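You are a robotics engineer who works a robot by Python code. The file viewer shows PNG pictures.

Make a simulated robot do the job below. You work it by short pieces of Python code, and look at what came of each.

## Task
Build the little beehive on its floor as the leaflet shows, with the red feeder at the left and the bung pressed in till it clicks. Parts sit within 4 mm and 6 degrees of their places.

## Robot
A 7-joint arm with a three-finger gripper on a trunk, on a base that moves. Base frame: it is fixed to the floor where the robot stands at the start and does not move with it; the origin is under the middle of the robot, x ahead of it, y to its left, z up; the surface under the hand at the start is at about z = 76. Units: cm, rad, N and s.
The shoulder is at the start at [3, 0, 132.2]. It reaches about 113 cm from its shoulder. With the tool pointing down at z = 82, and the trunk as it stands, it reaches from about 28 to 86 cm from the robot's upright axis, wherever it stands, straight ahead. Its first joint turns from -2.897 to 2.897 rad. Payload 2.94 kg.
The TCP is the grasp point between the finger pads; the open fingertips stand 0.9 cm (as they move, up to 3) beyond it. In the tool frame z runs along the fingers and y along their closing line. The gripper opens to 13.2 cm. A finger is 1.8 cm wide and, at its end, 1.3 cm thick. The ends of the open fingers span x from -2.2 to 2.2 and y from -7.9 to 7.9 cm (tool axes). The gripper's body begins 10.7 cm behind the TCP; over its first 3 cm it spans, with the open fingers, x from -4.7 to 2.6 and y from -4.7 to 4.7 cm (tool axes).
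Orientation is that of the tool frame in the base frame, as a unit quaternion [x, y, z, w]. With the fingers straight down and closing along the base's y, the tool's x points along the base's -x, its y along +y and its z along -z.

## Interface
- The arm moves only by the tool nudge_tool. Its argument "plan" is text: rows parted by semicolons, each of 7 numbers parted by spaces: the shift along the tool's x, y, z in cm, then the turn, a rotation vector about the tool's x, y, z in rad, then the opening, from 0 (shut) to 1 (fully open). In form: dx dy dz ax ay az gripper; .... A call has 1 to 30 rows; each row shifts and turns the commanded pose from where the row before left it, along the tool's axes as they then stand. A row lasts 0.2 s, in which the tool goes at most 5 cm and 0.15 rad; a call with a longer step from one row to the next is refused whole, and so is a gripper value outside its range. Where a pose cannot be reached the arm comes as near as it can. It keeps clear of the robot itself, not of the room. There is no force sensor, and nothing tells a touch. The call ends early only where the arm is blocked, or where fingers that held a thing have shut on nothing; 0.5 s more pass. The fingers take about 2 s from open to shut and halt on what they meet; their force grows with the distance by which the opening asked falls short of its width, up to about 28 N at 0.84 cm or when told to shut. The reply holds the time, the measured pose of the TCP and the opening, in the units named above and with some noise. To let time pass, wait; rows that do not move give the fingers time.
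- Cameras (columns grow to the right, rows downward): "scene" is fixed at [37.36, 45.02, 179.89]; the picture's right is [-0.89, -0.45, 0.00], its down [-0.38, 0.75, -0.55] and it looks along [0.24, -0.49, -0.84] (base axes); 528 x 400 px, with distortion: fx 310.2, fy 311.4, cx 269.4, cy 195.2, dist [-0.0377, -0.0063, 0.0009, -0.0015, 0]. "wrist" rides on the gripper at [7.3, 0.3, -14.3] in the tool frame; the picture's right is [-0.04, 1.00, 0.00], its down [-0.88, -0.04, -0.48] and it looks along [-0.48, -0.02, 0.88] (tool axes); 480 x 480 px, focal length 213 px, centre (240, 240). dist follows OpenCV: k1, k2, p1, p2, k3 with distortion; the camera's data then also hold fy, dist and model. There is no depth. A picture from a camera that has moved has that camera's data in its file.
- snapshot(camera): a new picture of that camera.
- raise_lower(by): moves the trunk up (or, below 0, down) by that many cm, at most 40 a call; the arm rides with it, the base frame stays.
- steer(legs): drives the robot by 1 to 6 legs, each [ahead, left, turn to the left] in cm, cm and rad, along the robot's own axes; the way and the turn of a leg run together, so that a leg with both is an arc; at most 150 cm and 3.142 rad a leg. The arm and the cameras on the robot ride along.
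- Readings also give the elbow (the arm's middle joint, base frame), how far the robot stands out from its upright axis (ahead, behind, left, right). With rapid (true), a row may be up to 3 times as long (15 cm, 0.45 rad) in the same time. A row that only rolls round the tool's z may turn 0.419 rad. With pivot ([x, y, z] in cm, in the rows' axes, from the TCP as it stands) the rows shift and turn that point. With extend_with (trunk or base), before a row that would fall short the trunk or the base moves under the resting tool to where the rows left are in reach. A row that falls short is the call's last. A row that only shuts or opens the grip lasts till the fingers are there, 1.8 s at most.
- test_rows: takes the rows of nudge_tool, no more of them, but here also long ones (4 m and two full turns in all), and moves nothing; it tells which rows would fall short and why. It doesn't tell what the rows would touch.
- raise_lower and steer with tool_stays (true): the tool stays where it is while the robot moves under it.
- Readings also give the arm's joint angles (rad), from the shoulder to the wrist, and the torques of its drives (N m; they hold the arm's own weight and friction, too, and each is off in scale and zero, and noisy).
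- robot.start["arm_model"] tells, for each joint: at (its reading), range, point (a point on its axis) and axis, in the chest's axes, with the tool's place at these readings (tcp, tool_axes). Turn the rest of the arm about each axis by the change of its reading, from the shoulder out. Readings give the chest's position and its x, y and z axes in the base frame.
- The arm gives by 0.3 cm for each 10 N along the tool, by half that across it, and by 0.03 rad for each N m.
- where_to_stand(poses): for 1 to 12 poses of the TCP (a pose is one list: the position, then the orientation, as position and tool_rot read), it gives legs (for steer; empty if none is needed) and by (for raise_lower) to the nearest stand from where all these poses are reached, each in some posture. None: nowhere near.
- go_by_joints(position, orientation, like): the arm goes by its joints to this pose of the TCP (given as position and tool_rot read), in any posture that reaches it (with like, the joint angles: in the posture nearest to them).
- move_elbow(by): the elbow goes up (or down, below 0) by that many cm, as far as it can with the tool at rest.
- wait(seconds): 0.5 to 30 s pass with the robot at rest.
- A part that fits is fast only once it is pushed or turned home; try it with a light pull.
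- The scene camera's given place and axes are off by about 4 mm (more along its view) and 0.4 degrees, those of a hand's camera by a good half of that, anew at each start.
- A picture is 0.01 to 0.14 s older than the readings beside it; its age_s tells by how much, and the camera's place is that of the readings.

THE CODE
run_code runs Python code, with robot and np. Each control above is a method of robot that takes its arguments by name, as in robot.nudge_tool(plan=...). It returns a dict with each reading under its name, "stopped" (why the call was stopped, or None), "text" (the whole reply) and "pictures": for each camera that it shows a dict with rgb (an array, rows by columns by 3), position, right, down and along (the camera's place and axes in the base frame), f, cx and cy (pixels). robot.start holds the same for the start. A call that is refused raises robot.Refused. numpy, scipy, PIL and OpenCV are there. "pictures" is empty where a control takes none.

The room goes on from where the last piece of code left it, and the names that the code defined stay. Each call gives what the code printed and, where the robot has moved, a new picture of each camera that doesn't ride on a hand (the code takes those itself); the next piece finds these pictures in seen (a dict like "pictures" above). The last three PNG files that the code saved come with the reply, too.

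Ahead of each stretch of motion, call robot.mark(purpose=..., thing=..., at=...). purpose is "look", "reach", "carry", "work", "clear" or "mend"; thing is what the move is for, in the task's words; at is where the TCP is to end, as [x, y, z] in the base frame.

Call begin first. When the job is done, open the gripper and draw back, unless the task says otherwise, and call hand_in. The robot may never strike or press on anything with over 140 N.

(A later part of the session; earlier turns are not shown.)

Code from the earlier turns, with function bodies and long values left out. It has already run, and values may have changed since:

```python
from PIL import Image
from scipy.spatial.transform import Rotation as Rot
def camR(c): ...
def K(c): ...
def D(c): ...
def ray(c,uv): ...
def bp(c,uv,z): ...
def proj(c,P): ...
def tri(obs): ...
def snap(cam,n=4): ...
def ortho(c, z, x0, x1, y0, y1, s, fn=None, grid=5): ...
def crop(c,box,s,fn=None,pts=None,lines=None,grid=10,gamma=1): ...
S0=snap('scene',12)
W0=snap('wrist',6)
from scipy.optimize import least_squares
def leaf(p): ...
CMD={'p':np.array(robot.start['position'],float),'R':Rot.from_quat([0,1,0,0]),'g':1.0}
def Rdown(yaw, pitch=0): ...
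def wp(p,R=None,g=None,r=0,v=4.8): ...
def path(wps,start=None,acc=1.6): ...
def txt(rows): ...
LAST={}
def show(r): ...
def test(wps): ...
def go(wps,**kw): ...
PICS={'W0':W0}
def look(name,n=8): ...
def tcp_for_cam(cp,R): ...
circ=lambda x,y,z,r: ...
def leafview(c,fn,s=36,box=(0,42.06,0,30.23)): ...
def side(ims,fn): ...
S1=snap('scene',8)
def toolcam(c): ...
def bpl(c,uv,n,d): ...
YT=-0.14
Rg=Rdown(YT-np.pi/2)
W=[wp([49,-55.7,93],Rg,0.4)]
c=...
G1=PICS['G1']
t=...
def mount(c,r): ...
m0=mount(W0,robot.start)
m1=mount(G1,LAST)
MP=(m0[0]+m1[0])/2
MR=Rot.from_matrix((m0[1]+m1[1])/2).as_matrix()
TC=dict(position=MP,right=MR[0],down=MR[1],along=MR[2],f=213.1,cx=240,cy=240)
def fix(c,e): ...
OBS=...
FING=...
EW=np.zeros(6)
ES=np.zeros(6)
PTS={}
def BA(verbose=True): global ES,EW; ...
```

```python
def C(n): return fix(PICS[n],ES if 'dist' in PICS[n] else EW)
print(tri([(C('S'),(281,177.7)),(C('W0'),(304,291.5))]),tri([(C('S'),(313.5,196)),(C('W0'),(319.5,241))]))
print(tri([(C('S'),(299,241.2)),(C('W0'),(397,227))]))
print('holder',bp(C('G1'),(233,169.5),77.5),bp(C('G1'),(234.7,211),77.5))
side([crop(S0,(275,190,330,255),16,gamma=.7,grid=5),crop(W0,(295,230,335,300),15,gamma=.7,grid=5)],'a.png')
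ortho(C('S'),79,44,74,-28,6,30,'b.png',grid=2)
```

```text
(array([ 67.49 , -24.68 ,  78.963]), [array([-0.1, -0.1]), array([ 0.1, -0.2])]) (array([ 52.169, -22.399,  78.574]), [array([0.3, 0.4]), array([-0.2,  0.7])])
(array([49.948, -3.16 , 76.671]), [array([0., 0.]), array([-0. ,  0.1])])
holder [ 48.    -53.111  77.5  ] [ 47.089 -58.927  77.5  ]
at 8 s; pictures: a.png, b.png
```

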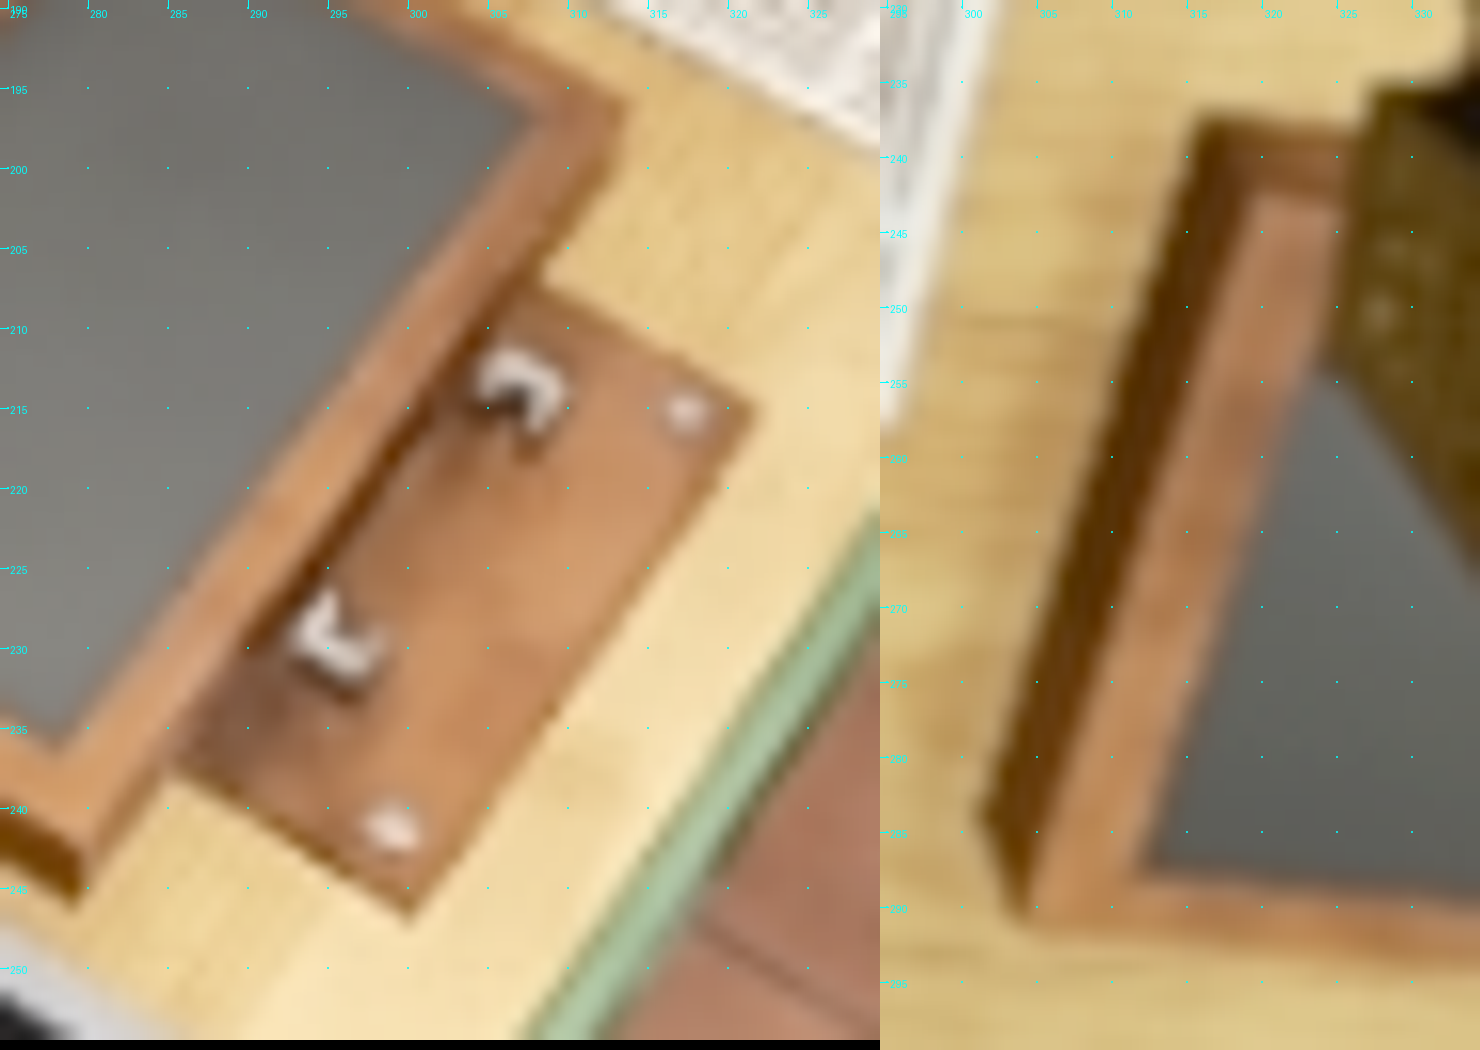

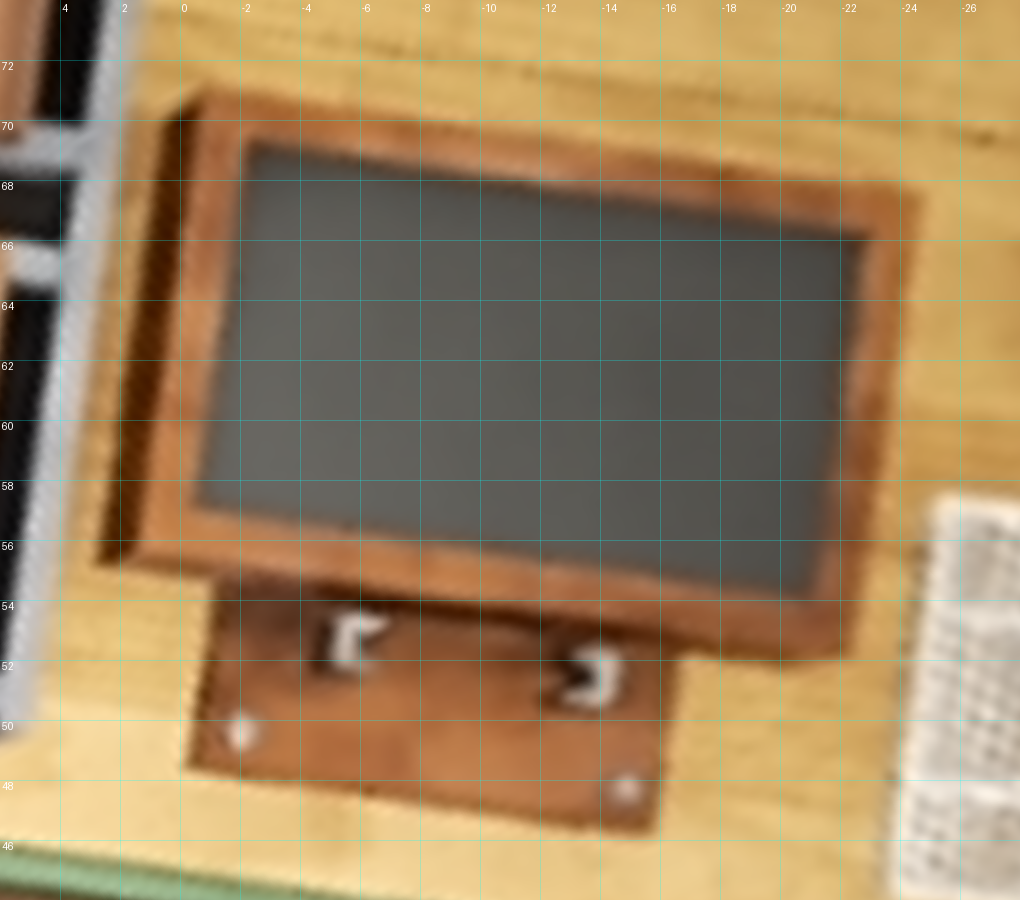

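```python
MP=np.array([7.34,0.26,-14.34]); TC['position']=MP
def tool(c):
    Rm=camR(c).T@MR; R=Rot.from_matrix(Rm); return c['position']-R.apply(MP),R
MLOG=[]
def look(name,n=8):
    c=snap('wrist',n); c['cmd']=dict(CMD); PICS[name]=c
    p,R=tool(c); MLOG.append(mount(c,LAST))
    print(name,'tool from cam',p,'err',p-CMD['p'],np.degrees((R*CMD['R'].inv()).as_rotvec()))
    return C(name)
def grip(g,extra=0):
    r=robot.nudge_tool(plan=txt([[0,0,0,0,0,0,g]]*(1+extra))); CMD['g']=g; show(r); return r
CMD['p']=CMD['p']+[-0.12,0.15,0]
YT=-0.149; Rg=Rdown(-0.153-np.pi/2)
robot.mark(purpose='reach',thing='blue entrance gate',at=[48.9,-56.2,82.1])
go([wp([48.9,-56.2,86],Rg,0.26,r=2),wp([48.9,-56.2,82.1],Rg,0.22,v=2.5)])
c=look('G2'); crop(c,(140,100,340,340),5,'a.png',pts=[PTS['g1'],PTS['g2']])
```

```text
t 9.8 stop None pos [48.76, -56.15, 82.13] err [-0.14  0.05  0.03] rot err(deg) [-0.149  0.174  0.168] gap 3.05 
  q [0.888, 1.319, -0.049, 1.246, -0.005, 0.618, 0.836] tq [-1.93, -38.78, -21.53, -10.24, 0.39, 0.15, 0.05] trunk [-38.5, 15.5]
G2 tool from cam [ 48.754 -56.307  82.061] err [-0.146 -0.107 -0.039] [-0.148  0.104  0.207]
at 10 s; pictures: scene, a.png
```

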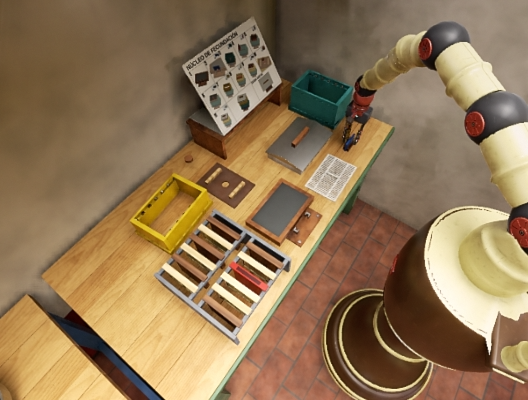

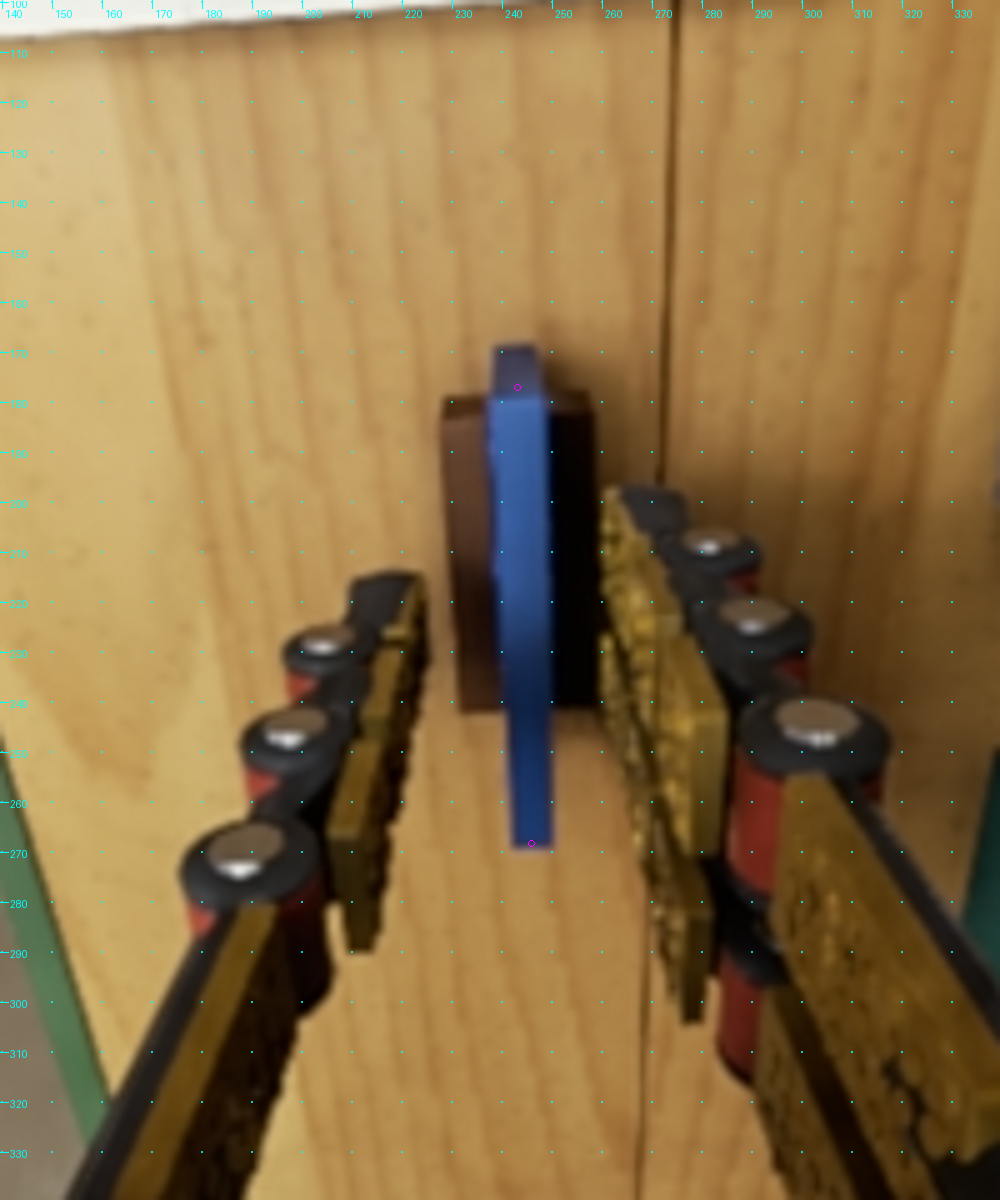

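```python
OBS['g1']['G2']=(243.3,179); OBS['g2']['G2']=(246,269.3)
grip(0)
c=look('G3')
robot.mark(purpose='carry',thing='blue entrance gate',at=[52.1,-9.8,82.6])
Rg=Rdown(YT-np.pi/2)
go([wp([48.9,-56.2,89],None,r=3.5),wp([52.1,-9.8,89],Rg,r=1.5),wp([52.1,-9.8,87.3],Rg)])
c=look('G4'); side([crop(C('G3'),(190,140,300,300),5),crop(c,(160,110,340,290),5.5,gamma=.7)],'a.png'); crop(c,(0,0,480,480),2,'w.png',grid=20)
```

```text
t 11.0 stop None pos [48.81, -56.15, 82.1] err [-0.09  0.05  0.  ] rot err(deg) [ 0.05  -0.41   0.168] gap 0.83 
  q [0.89, 1.319, -0.049, 1.244, 0.009, 0.618, 0.822] tq [-1.67, -39.47, -21.95, -10.59, 0.31, 0.23, 0.0] trunk [-38.5, 15.5]
G3 tool from cam [ 48.837 -56.248  82.021] err [-0.063 -0.048 -0.079] [ 0.086 -0.343  0.212]
t 14.9 stop None pos [52.0, -9.91, 87.33] err [-0.1  -0.11  0.03] rot err(deg) [ 0.024  0.323 -0.223] gap 0.83 
  q [0.202, 0.824, 0.25, 1.89, 0.002, 0.176, 1.517] tq [-1.85, -29.78, -16.1, -5.33, 0.26, 0.1, 0.01] trunk [-38.5, 15.5]
G4 tool from cam [52.044 -9.987 87.347] err [-0.056 -0.187  0.047] [ 0.042  0.108 -0.098]
at 15 s; pictures: scene, a.png, w.png
```

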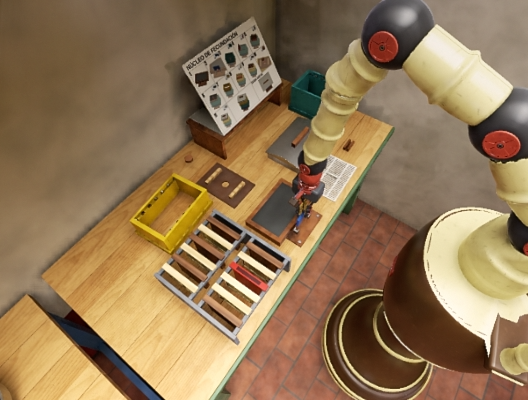

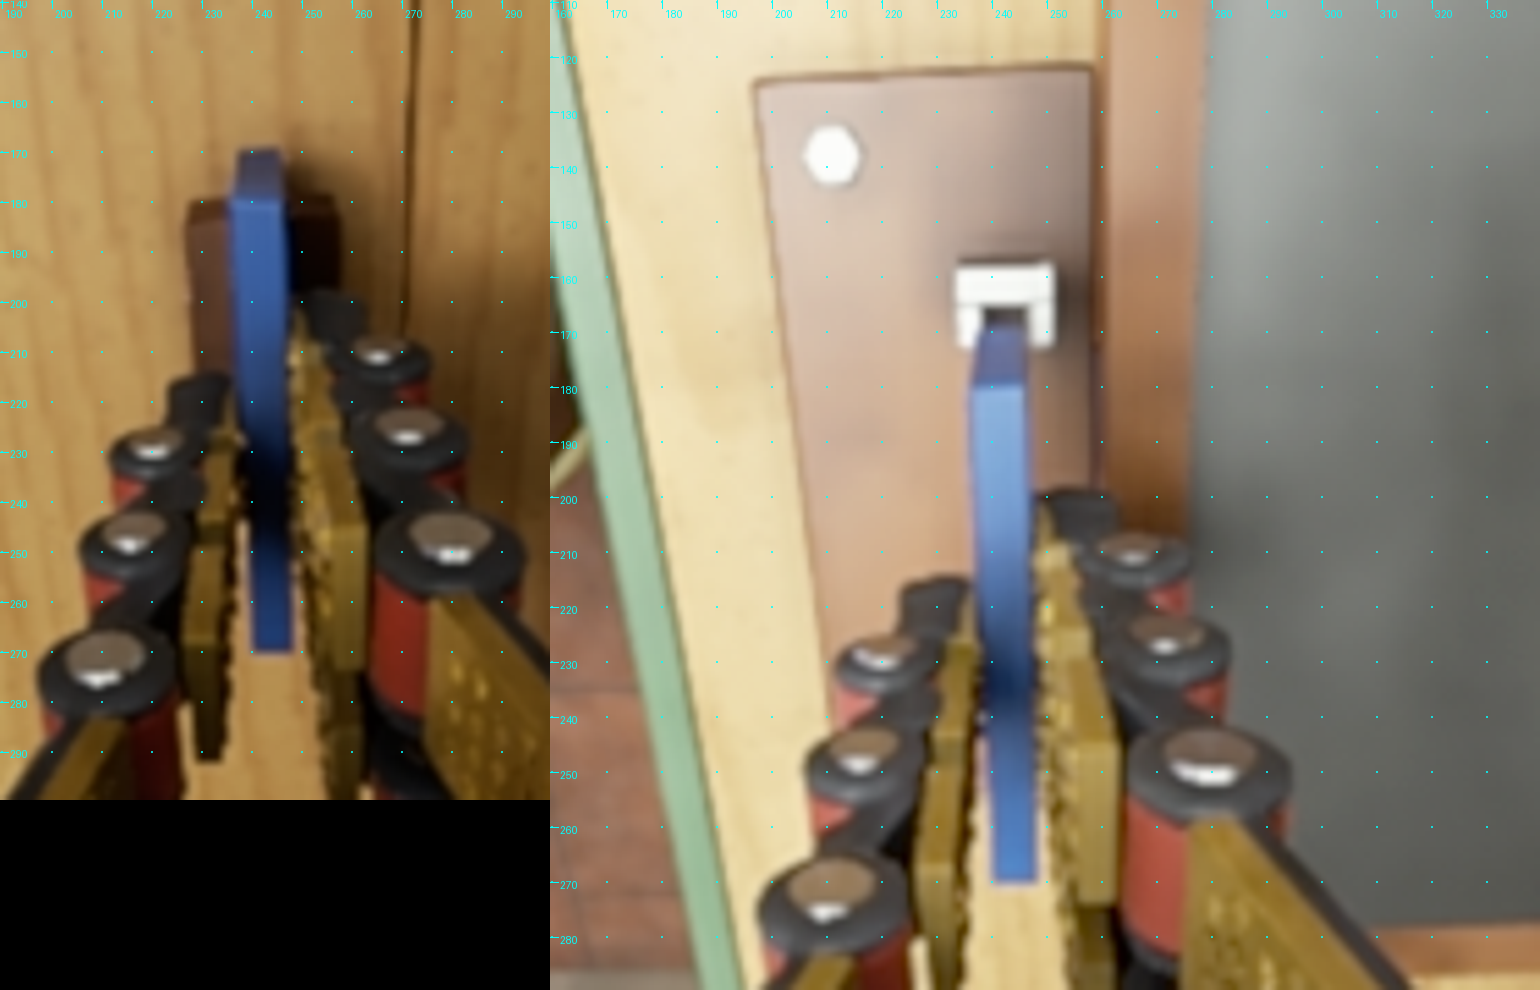

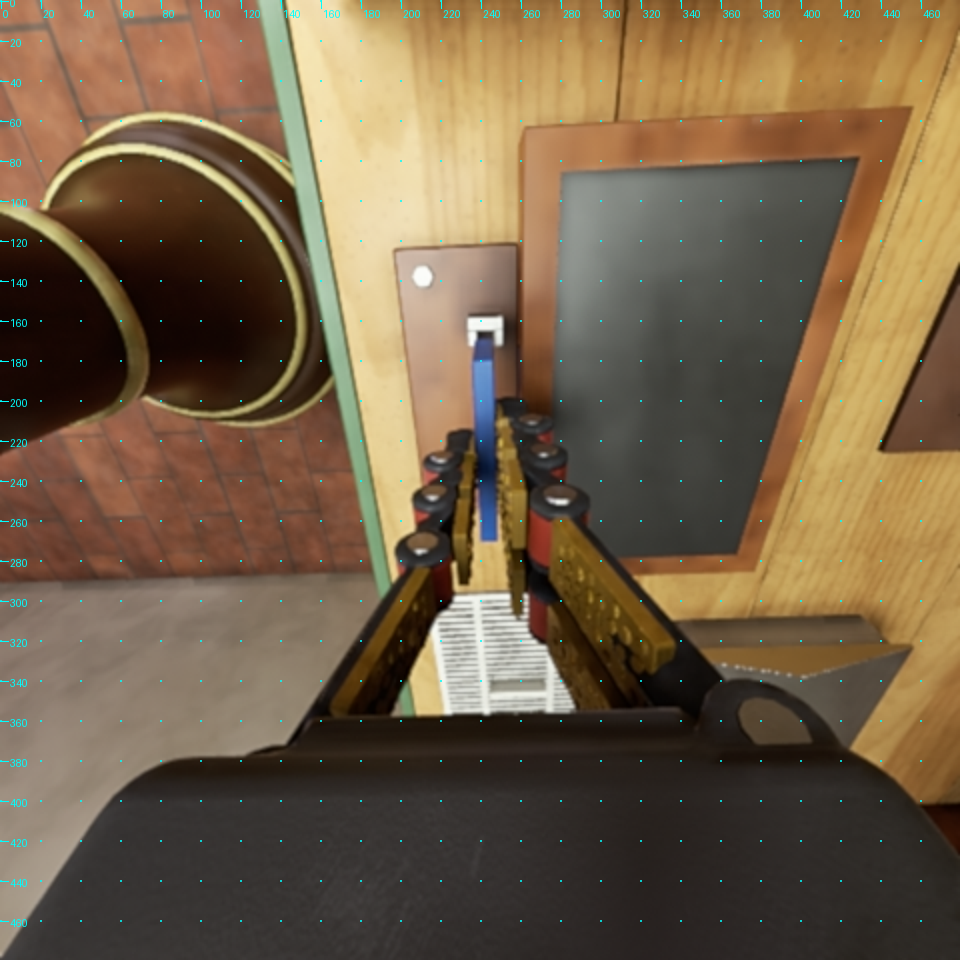

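```python
c=PICS['G4']
def tiles(lst,fn,h=12,s=16,cols=4,gamma=1):
    ims=[crop(PICS[n] if isinstance(n,str) else n,(int(u)-h,int(v)-h,int(u)+h,int(v)+h),s,grid=5,gamma=gamma) for n,u,v in lst]
    w=ims[0].width; im=Image.new('RGB',(w*cols,w*(-(-len(ims)//cols))))
    for i,m in enumerate(ims): im.paste(m,((i%cols)*w,(i//cols)*w))
    im.save(fn)
tiles([('G4',262,63),('G4',455,53),('G4',377,285),('G4',281,86),('G4',429,78),('G4',368,277),('G4',440,225),('G4',455,323),('G4',224,297),('S',247,220),('S',279,241),('S',283,180)],'a.png')
crop(c,(225,150,265,190),24,'b.png',grid=5,gamma=2)
```

```text
at 15 s; pictures: a.png, b.png
```

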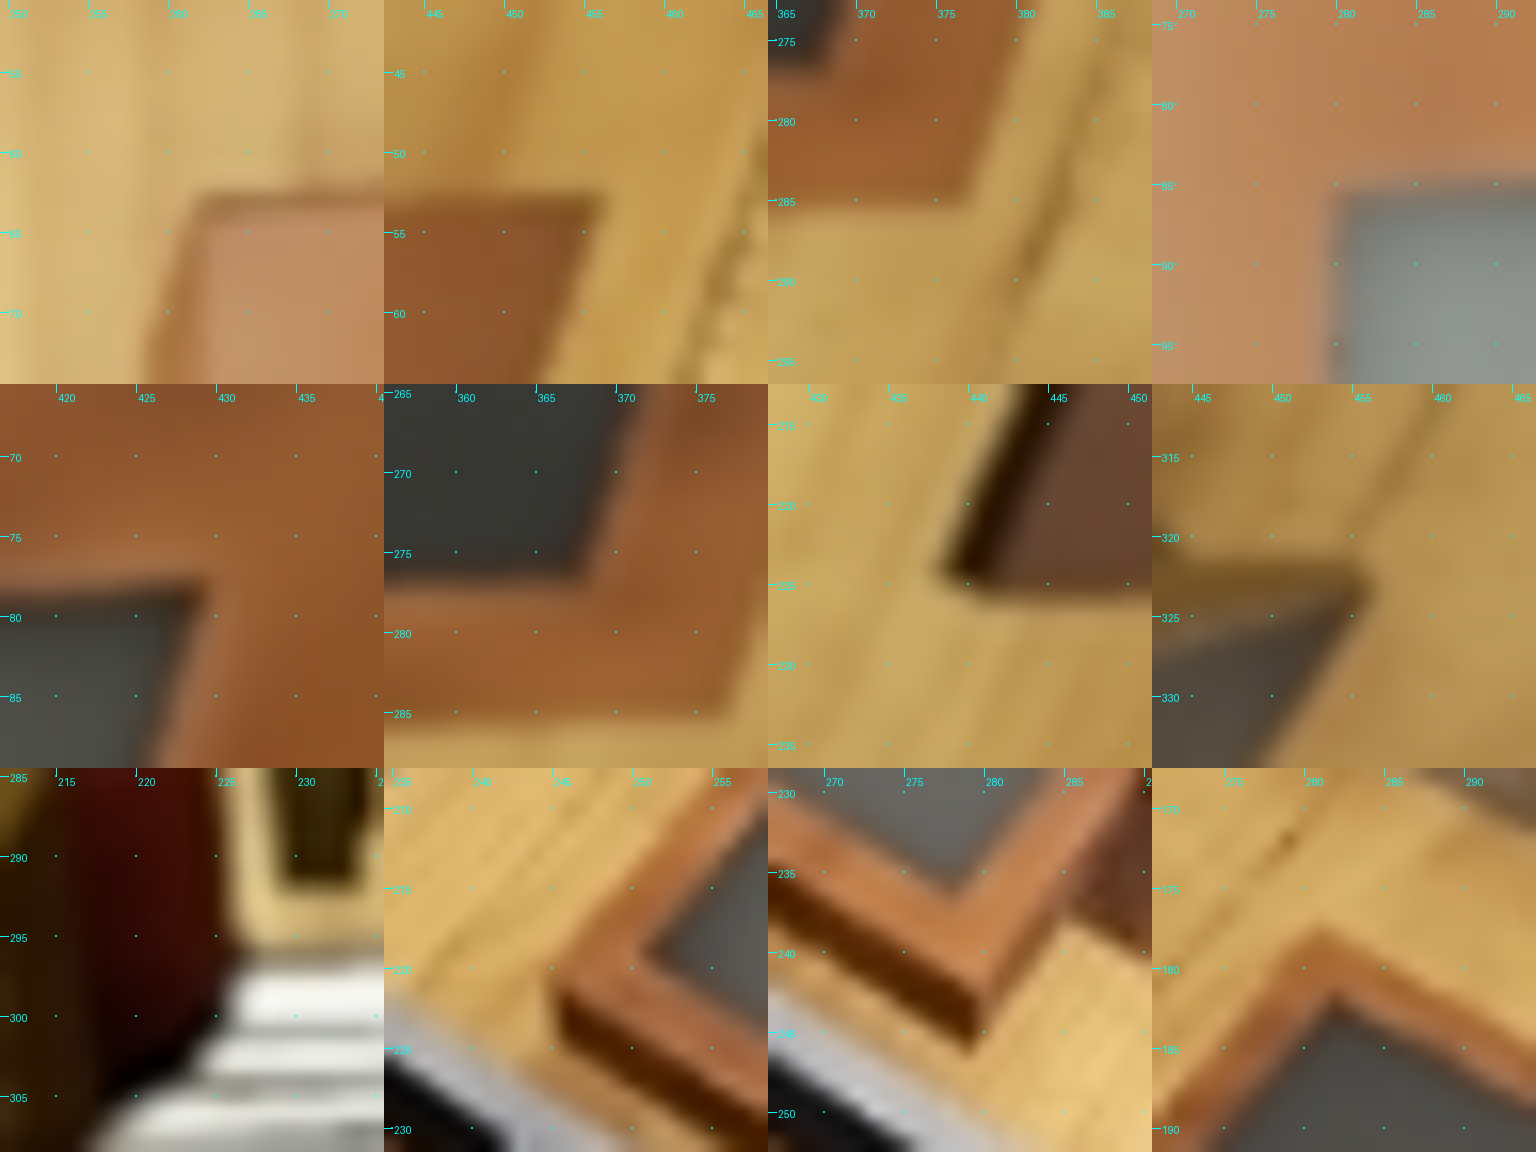

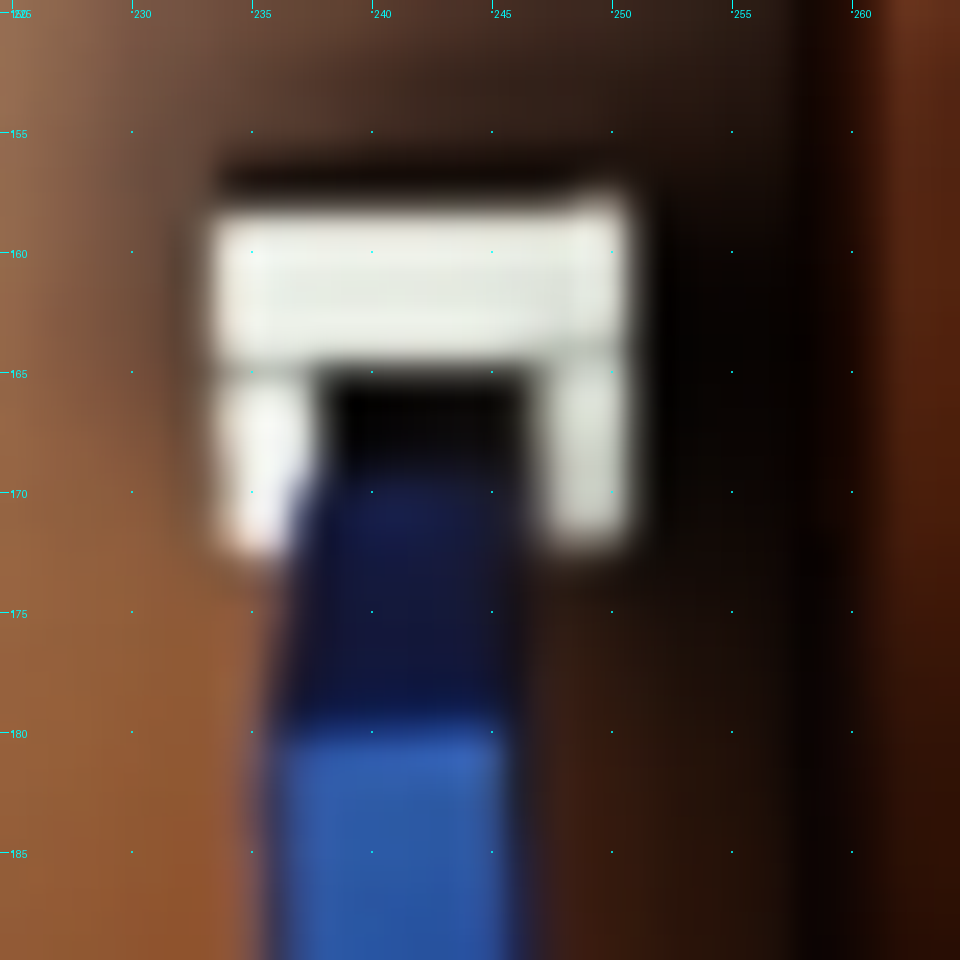

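```python
OBS.update({'F1':{'S':(279.6,241.8),'G4':(262.2,62.7)},'F2':{'S':(245,219.7),'G4':(456.3,52.5)},'F3':{'S':(281,177.5),'W0':(304,291.5),'G4':(377,285.3)},'F4':{'S':(313.5,196),'W0':(319.3,242)},
'M1':{'S':(278.2,236.8),'G4':(280,85.3)},'M2':{'S':(250.5,219),'G4':(429.5,77.4)},'M3':{'S':(281.8,181.3),'G4':(368,277.3),'W0':(311.5,288)},
'N1':{'S':(299,241.2),'W0':(397,227),'G4':(211,137.8)},'U1':{'S':(294.7,230.4),'G4':(242,161.3)},'A1':{'S':(300.2,247),'G4':(196.5,124.2)}})
OBS['C1']['G4']=(441,226.2); OBS['R4']['G4']=(456.7,323)
BA()
c=C('G4'); t=fix(TC,EW)
print('slot end',bp(c,(242.1,164.6),PTS['U1'][2]),bp(c,(237.6,167),PTS['U1'][2]),bp(c,(246.7,167),PTS['U1'][2]))
F=np.array([PTS['F%d'%i] for i in (1,2,3,4)]); print(F.mean(0),np.linalg.norm(F-np.roll(F,1,0),axis=1))
for z in (78.8,79,79.2):
    a,b,d=bp(c,(262.2,62.7),z),bp(c,(456.3,52.5),z),bp(c,(377,285.3),z); print(z,(a+d)/2,np.linalg.norm(a-b),np.linalg.norm(b-d),np.arctan2(*(b-a)[1::-1]),np.arctan2(*(b-d)[1::-1])-np.pi/2)
zt=82.06-(PTS['g1'][2]+PTS['g2'][2])/2
print(zt,bp(t,(241,179.5),zt),bp(t,(244,270),zt),bp(t,(241.7,169),zt+4.4))
```

```text
EW [-0.159 -0.112  0.165 -0.11   0.142 -0.001] ES [-0.041 -0.321  0.217 -0.507  0.124 -0.312] f [ 0.685 -5.11  -7.009  2.608  0.816] cost 19.85639179528737
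sd [0.042 0.076 0.132 0.108 0.116 0.114 0.316 0.381 0.426 0.183 0.149 0.148]
E1 [ 55.457 -47.94   76.519] {'S': [0.1, -0.3], 'W0': [-0.0, -0.3], 'G1': [0.1, -0.1]}
E2 [ 41.69  -46.139  76.526] {'S': [-0.1, -0.0], 'W0': [-0.1, -0.0], 'G1': [-0.0, -0.1]}
E3 [ 44.423 -25.583  76.275] {'S': [-0.2, -0.2], 'W0': [0.0, -0.1]}
E4 [ 58.049 -27.277  76.469] {'S': [-0.0, -0.1], 'W0': [0.0, -0.0]}
R1 [ 57.306 -57.721  79.103] {'S': [-0.1, 0.2], 'W0': [0.1, 0.2], 'G1': [-0.1, 0.1]}
R2 [ 75.768 -60.27   79.577] {'S': [-0.1, -0.1], 'W0': [0.3, 0.3], 'G1': [-0.1, 0.1]}
R3 [ 60.669 -31.316  79.943] {'S': [-0.2, -0.3], 'W0': [0.1, -0.2]}
R4 [ 79.555 -34.1    79.493] {'S': [-0.3, 0.0], 'W0': [0.0, -0.0], 'G4': [-0.1, 0.1]}
B1 [ 58.9   -63.757  89.471] {'S': [0.2, 0.5], 'G1': [0.1, 0.1]}
T1 [ 33.611 -77.849  76.093] {'S': [0.2, 0.4], 'W0': [0.4, -0.1], 'G1': [0.2, 0.5]}
g1 [ 49.494 -52.373  80.662] {'S': [-0.2, -0.1], 'W0': [-0.3, 0.1], 'G1': [-0.0, 0.2], 'G2': [-0.0, -0.2]}
g2 [ 48.279 -60.119  80.848] {'S': [0.3, -0.1], 'W0': [-0.6, 0.1], 'G1': [0.1, -0.4], 'G2': [-0.0, -0.0]}
C1 [ 76.55  -19.086  76.123] {'S': [0.2, -0.2], 'W0': [-0.0, 0.6], 'G4': [-0.2, -0.2]}
C2 [78.67  -5.497 75.958] {'S': [-0.2, -0.3], 'W0': [0.1, -0.2]}
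C3 [ 96.818 -22.079  76.053] {'S': [0.1, 0.2], 'W0': [-0.1, 0.2]}
C4 [ 87.678 -13.824  76.136] {'S': [0.0, 0.0], 'W0': [-0.0, 0.0]}
H1 [ 68.127 -51.825  84.038] {'S': [-0.1, -0.4], 'W0': [-0.2, -0.4], 'G1': [0.0, -0.1]}
F1 [55.785  1.284 79.626] {'S': [-0.3, -0.1], 'G4': [-0.1, 0.0]}
F2 [70.912 -1.062 79.583] {'S': [0.0, 0.1], 'G4': [0.0, 0.0]}
F3 [ 67.531 -24.802  79.142] {'S': [-0.2, -0.1], 'W0': [0.0, -0.0], 'G4': [-0.1, 0.0]}
F4 [ 52.25  -22.502  78.785] {'S': [0.1, 0.1], 'W0': [-0.0, 0.1]}
M1 [57.101 -0.435 79.23 ] {'S': [-0.1, -0.1], 'G4': [-0.0, 0.0]}
M2 [69.314 -2.329 79.41 ] {'S': [0.0, 0.0], 'G4': [0.0, 0.0]}
M3 [ 66.135 -22.988  79.361] {'S': [0.2, 0.3], 'G4': [0.1, 0.0], 'W0': [-0.0, -0.1]}
N1 [49.968 -3.265 76.79 ] {'S': [-0.0, 0.1], 'W0': [0.0, -0.0], 'G4': [0.0, 0.0]}
U1 [52.755 -5.969 78.236] {'S': [0.5, -0.0], 'G4': [0.1, -0.1]}
A1 [48.713 -1.735 76.079] {'S': [0.1, -0.0], 'G4': [0.0, -0.0]}
{'G1': array([ 0.01 ,  0.011, -0.006,  0.038, -0.014,  0.007]), 'G2': array([-0.005, -0.022, -0.006, -0.024,  0.006,  0.001]), 'G4': array([-0.002, -0.003,  0.005, -0.003,  0.015, -0.001]), 'W0': array([-0.011, -0.006, -0.002, -0.003,  0.019, -0.006])}
slot end [52.699 -6.3   78.236] [52.192 -6.444 78.236] [53.126 -6.628 78.236]
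[ 61.619 -11.77   79.284] [24.062 15.307 23.984 15.457]
78.8 [ 61.833 -11.858  78.8  ] 15.850939487245192 24.4432919552866 -0.15414677036542856 -0.15526515738012248
79 [ 61.758 -11.777  79.   ] 15.711231857302634 24.227852713353027 -0.15414677036542868 -0.15526515738012248
79.2 [ 61.683 -11.697  79.2  ] 15.571524227360083 24.012413471419464 -0.15414677036542862 -0.1552651573801227
1.305206103267949 [ 3.946 -0.01   1.305] [-4.005 -0.073  1.305] [3.897 0.06  5.705]
at 15 s; pictures: none, as the robot has not moved
```

```python
YH=-0.152; ex=np.array([np.cos(YH),np.sin(YH),0]); ey=np.array([-np.sin(YH),np.cos(YH),0]); ez=np.array([0,0,1.])
p=CMD['p']-0.28*ey+0.08*ex; p[2]=85.0
Rg=Rdown(YH-np.pi/2)
go([wp(p,Rg,v=2)])
c=look('G5'); crop(c,(222,150,265,190),24,'b.png',grid=5,gamma=1)
```

```text
t 15.8 stop None pos [52.1, -10.18, 84.93] err [-0.037 -0.091 -0.07 ] rot err(deg) [ 0.012  0.162 -0.051] gap 0.83 
  q [0.206, 0.871, 0.262, 1.854, 0.0, 0.152, 1.513] tq [-1.39, -30.76, -15.66, -4.8, 0.2, 0.15, 0.01] trunk [-38.5, 15.5]
G5 tool from cam [ 52.06  -10.183  84.98 ] err [-0.077 -0.095 -0.02 ] [-0.063  0.082  0.072]
at 16 s; pictures: scene, b.png
```

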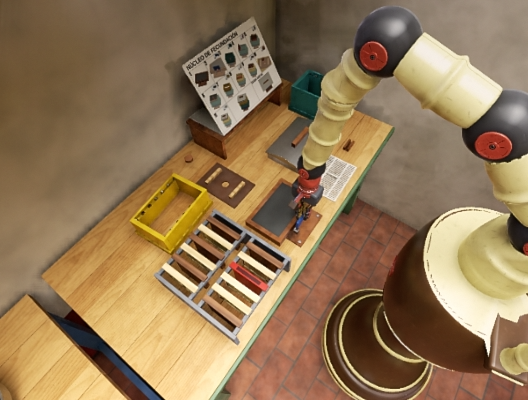

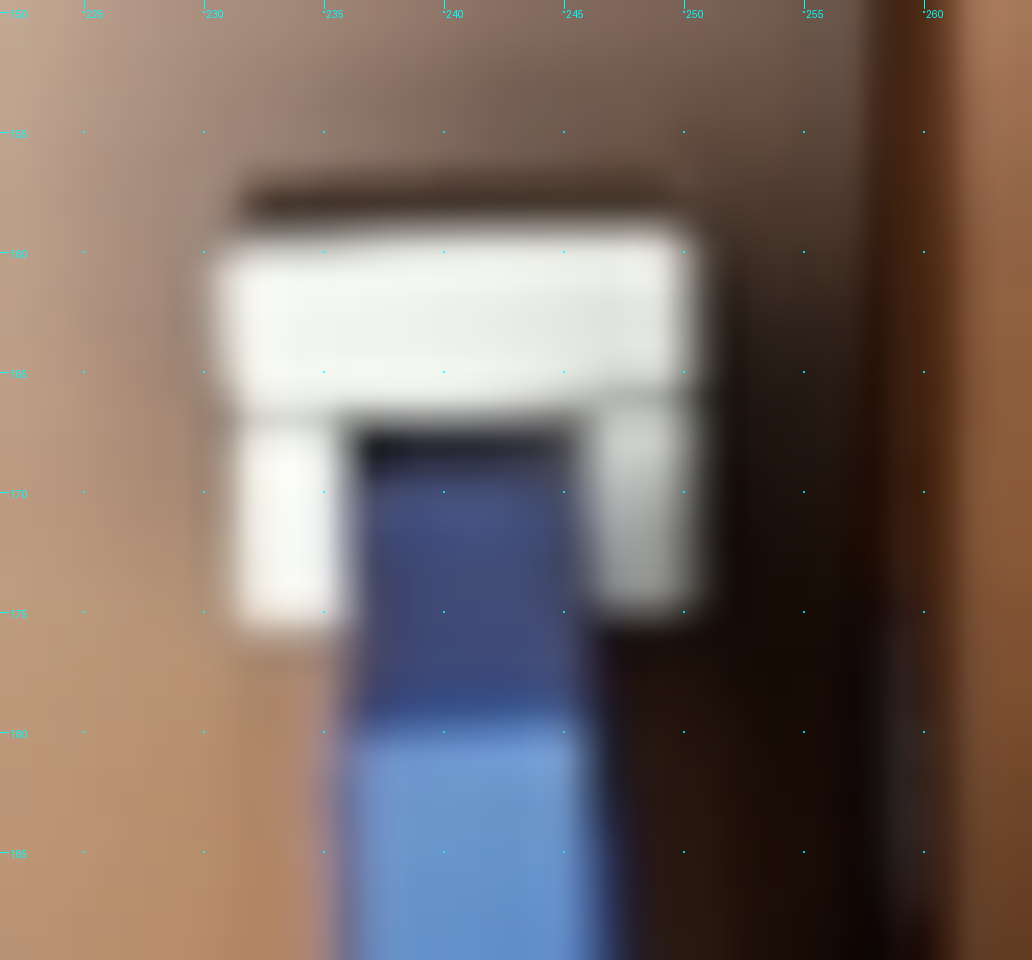

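```python
p=CMD['p']-0.03*ey-0.03*ex; p[2]=82.6
go([wp(p,Rg,v=0.7)])
c=look('G6'); side([crop(c,(215,150,275,280),7,grid=10,gamma=1),crop(snap('scene'),(275,190,330,255),14,gamma=.7,grid=5)],'a.png')
```

```text
t 17.0 stop None pos [51.98, -10.09, 82.61] err [-0.122  0.024  0.01 ] rot err(deg) [-0.137  0.336 -0.051] gap 0.83 
  q [0.206, 0.915, 0.274, 1.822, 0.0, 0.127, 1.515] tq [-1.42, -30.9, -15.83, -4.25, 0.33, 0.33, -0.05] trunk [-38.5, 15.5]
G6 tool from cam [ 52.027 -10.185  82.723] err [-0.076 -0.071  0.123] [-0.062  0.215  0.148]
at 17 s; pictures: scene, a.png
```

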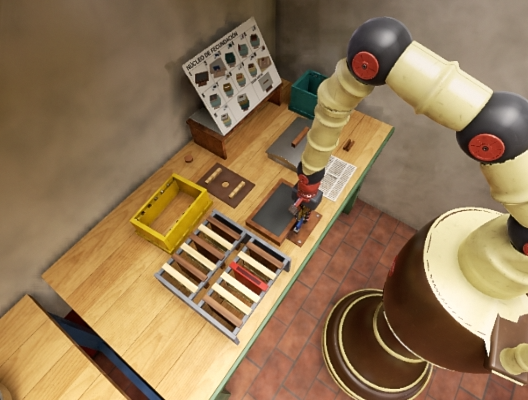

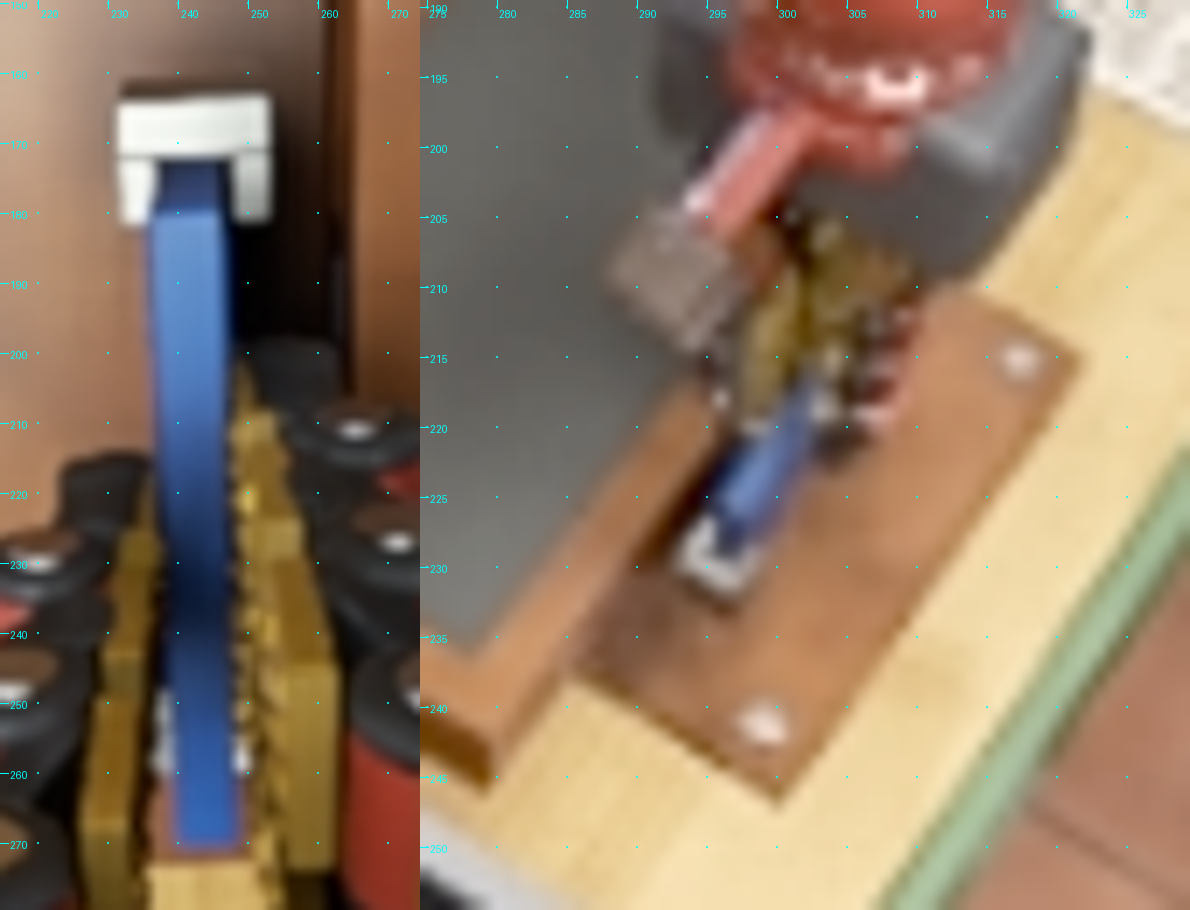

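```python
p=CMD['p'].copy(); p[2]=82.2
go([wp(p,Rg,v=0.5)])
c=look('G7')
def boxlines(cx,cy,yaw,L,Wd,z0,z1):
    # L along the box's own y
    a=np.array([np.cos(yaw),np.sin(yaw),0]); b=np.array([-np.sin(yaw),np.cos(yaw),0]); o=np.array([cx,cy,0])
    q=[o+a*sx*Wd/2+b*sy*L/2 for sx,sy in [(-1,1),(1,1),(1,-1),(-1,-1),(-1,1)]]
    out=[np.array(q)+ez*z1]
    if z0!=z1: out+=[np.array(q)+ez*z0]+[np.array([k+ez*z0,k+ez*z1]) for k in q[:4]]
    return out
cs=C('S'); g1=C('G1'); w0=C('W0')
for z in (89,89.5,90):
    print(z,[bp(cs,uv,z)[:2] for uv in [(337.3,105.2),(290.7,85.5),(307.5,68.7),(352.8,86.5)]],bp(g1,(352.6,275),z)[:2],bp(g1,(478,271.5),z)[:2],bp(g1,(416,365),z)[:2],bp(g1,(478,363.5),z)[:2],bp(w0,(151,366.5),z)[:2],bp(w0,(142,299),z)[:2])
side([crop(c,(215,150,275,280),7,grid=10,gamma=1),crop(w0,(90,250,180,380),7,gamma=.7)],'a.png')
```

```text
t 17.5 stop None pos [52.01, -10.21, 82.33] err [-0.092 -0.096  0.13 ] rot err(deg) [ 0.025  0.323 -0.051] gap 0.83 
  q [0.208, 0.923, 0.276, 1.815, 0.002, 0.124, 1.511] tq [-1.44, -30.96, -15.83, -4.38, 0.13, 0.31, 0.07] trunk [-38.5, 15.5]
G7 tool from cam [ 52.074 -10.171  82.249] err [-0.028 -0.057  0.049] [0.1   0.079 0.019]
89 [array([ 59.183, -64.619]), array([ 83.056, -67.93 ]), array([ 81.027, -83.409]), array([ 57.036, -80.173])] [ 59.105 -64.119] [ 71.943 -65.985] [ 68.791 -81.816] [ 77.161 -82.945] [ 83.89  -67.786] [ 59.181 -63.758]
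89.5 [array([ 59.064, -64.018]), array([ 82.806, -67.311]), array([ 80.788, -82.705]), array([ 56.929, -79.486])] [ 58.856 -63.685] [ 71.342 -65.5  ] [ 68.276 -80.897] [ 76.417 -81.995] [ 83.075 -67.401] [ 58.716 -63.43 ]
90 [array([ 58.945, -63.417]), array([ 82.556, -66.691]), array([ 80.549, -82.   ]), array([ 56.822, -78.799])] [ 58.606 -63.251] [ 70.741 -65.015] [ 67.761 -79.979] [ 75.672 -81.046] [ 82.26  -67.015] [ 58.252 -63.101]
at 17 s; pictures: scene, a.png
```

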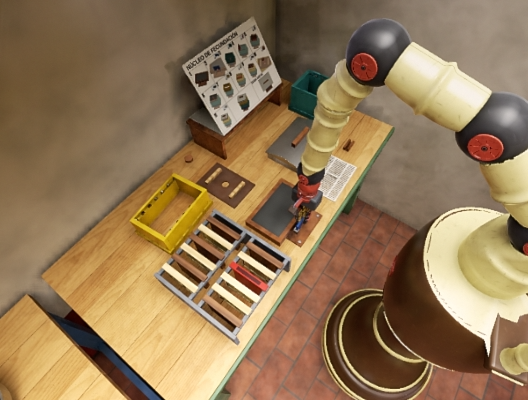

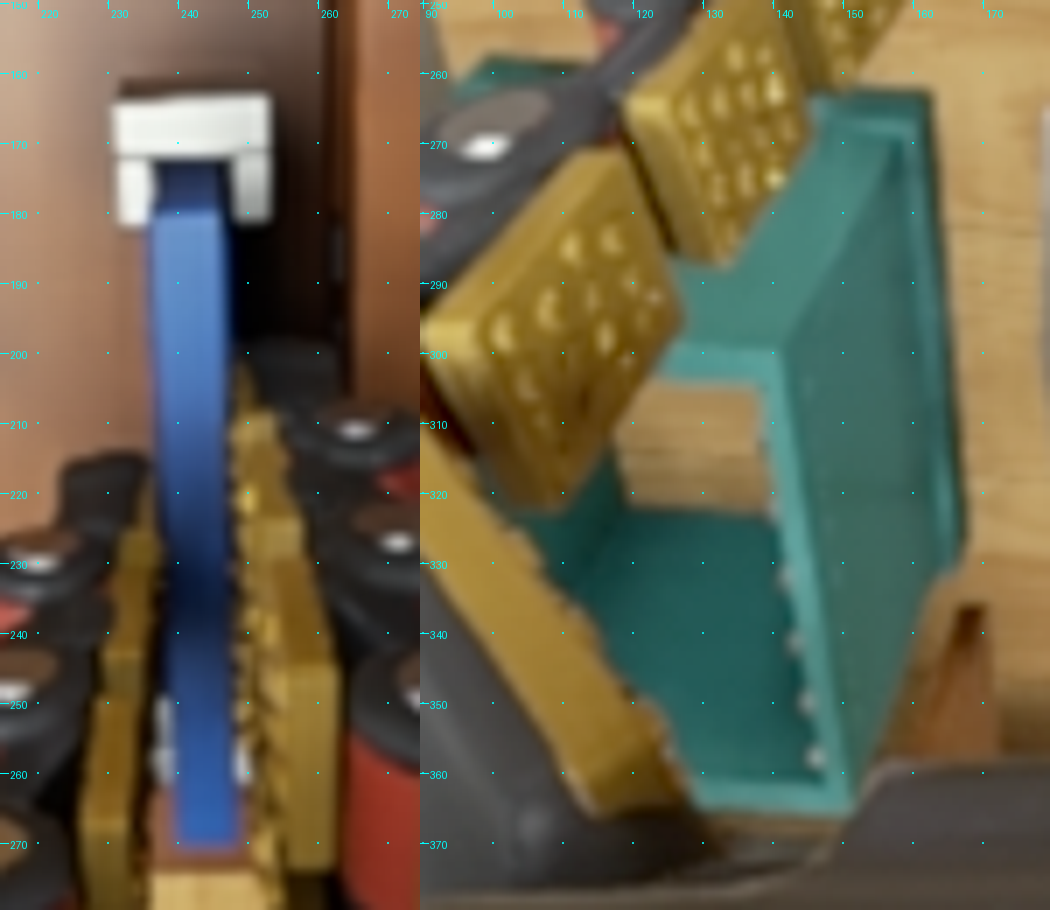

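```python
robot.mark(purpose='clear',thing='blue entrance gate',at=[52.1,-10.1,100])
grip(0.115)
p=CMD['p'].copy()
go([wp(p+ez*4,None,0.2,r=1.5),wp([52,-16,100],Rdown(-1.2),0.36)])
c=look('G8')
S2=snap('scene')
side([crop(S0,(370,200,500,390),5,lines=[circ(.2,0,z,19) for z in (85,92,100)],gamma=0.6),crop(S2,(275,190,330,255),14,gamma=.7,grid=5)],'a.png'); crop(c,(0,0,480,480),2,'w.png',grid=20,lines=boxlines(61.65,-11.72,YH,24,15.5,79.2,79.2))
```

```text
t 18.4 stop None pos [51.95, -10.25, 82.28] err [-0.152 -0.136  0.08 ] rot err(deg) [-0.137  0.336 -0.051] gap 1.52 
  q [0.206, 0.925, 0.276, 1.813, -0.002, 0.126, 1.515] tq [-1.88, -30.41, -15.98, -4.85, 0.22, 0.19, 0.02] trunk [-38.5, 15.5]
t 20.7 stop None pos [52.1, -16.12, 99.97] err [ 0.1  -0.12 -0.03] rot err(deg) [-0.065 -0.095  0.104] gap 4.57 
  q [0.319, 0.59, 0.195, 1.96, 0.002, 0.389, 0.876] tq [-2.29, -27.32, -17.23, -8.33, 0.22, 0.05, -0.01] trunk [-38.5, 15.5]
G8 tool from cam [ 52.135 -16.136  99.965] err [ 0.135 -0.136 -0.035] [-0.074 -0.138 -0.056]
at 21 s; pictures: scene, a.png, w.png
```

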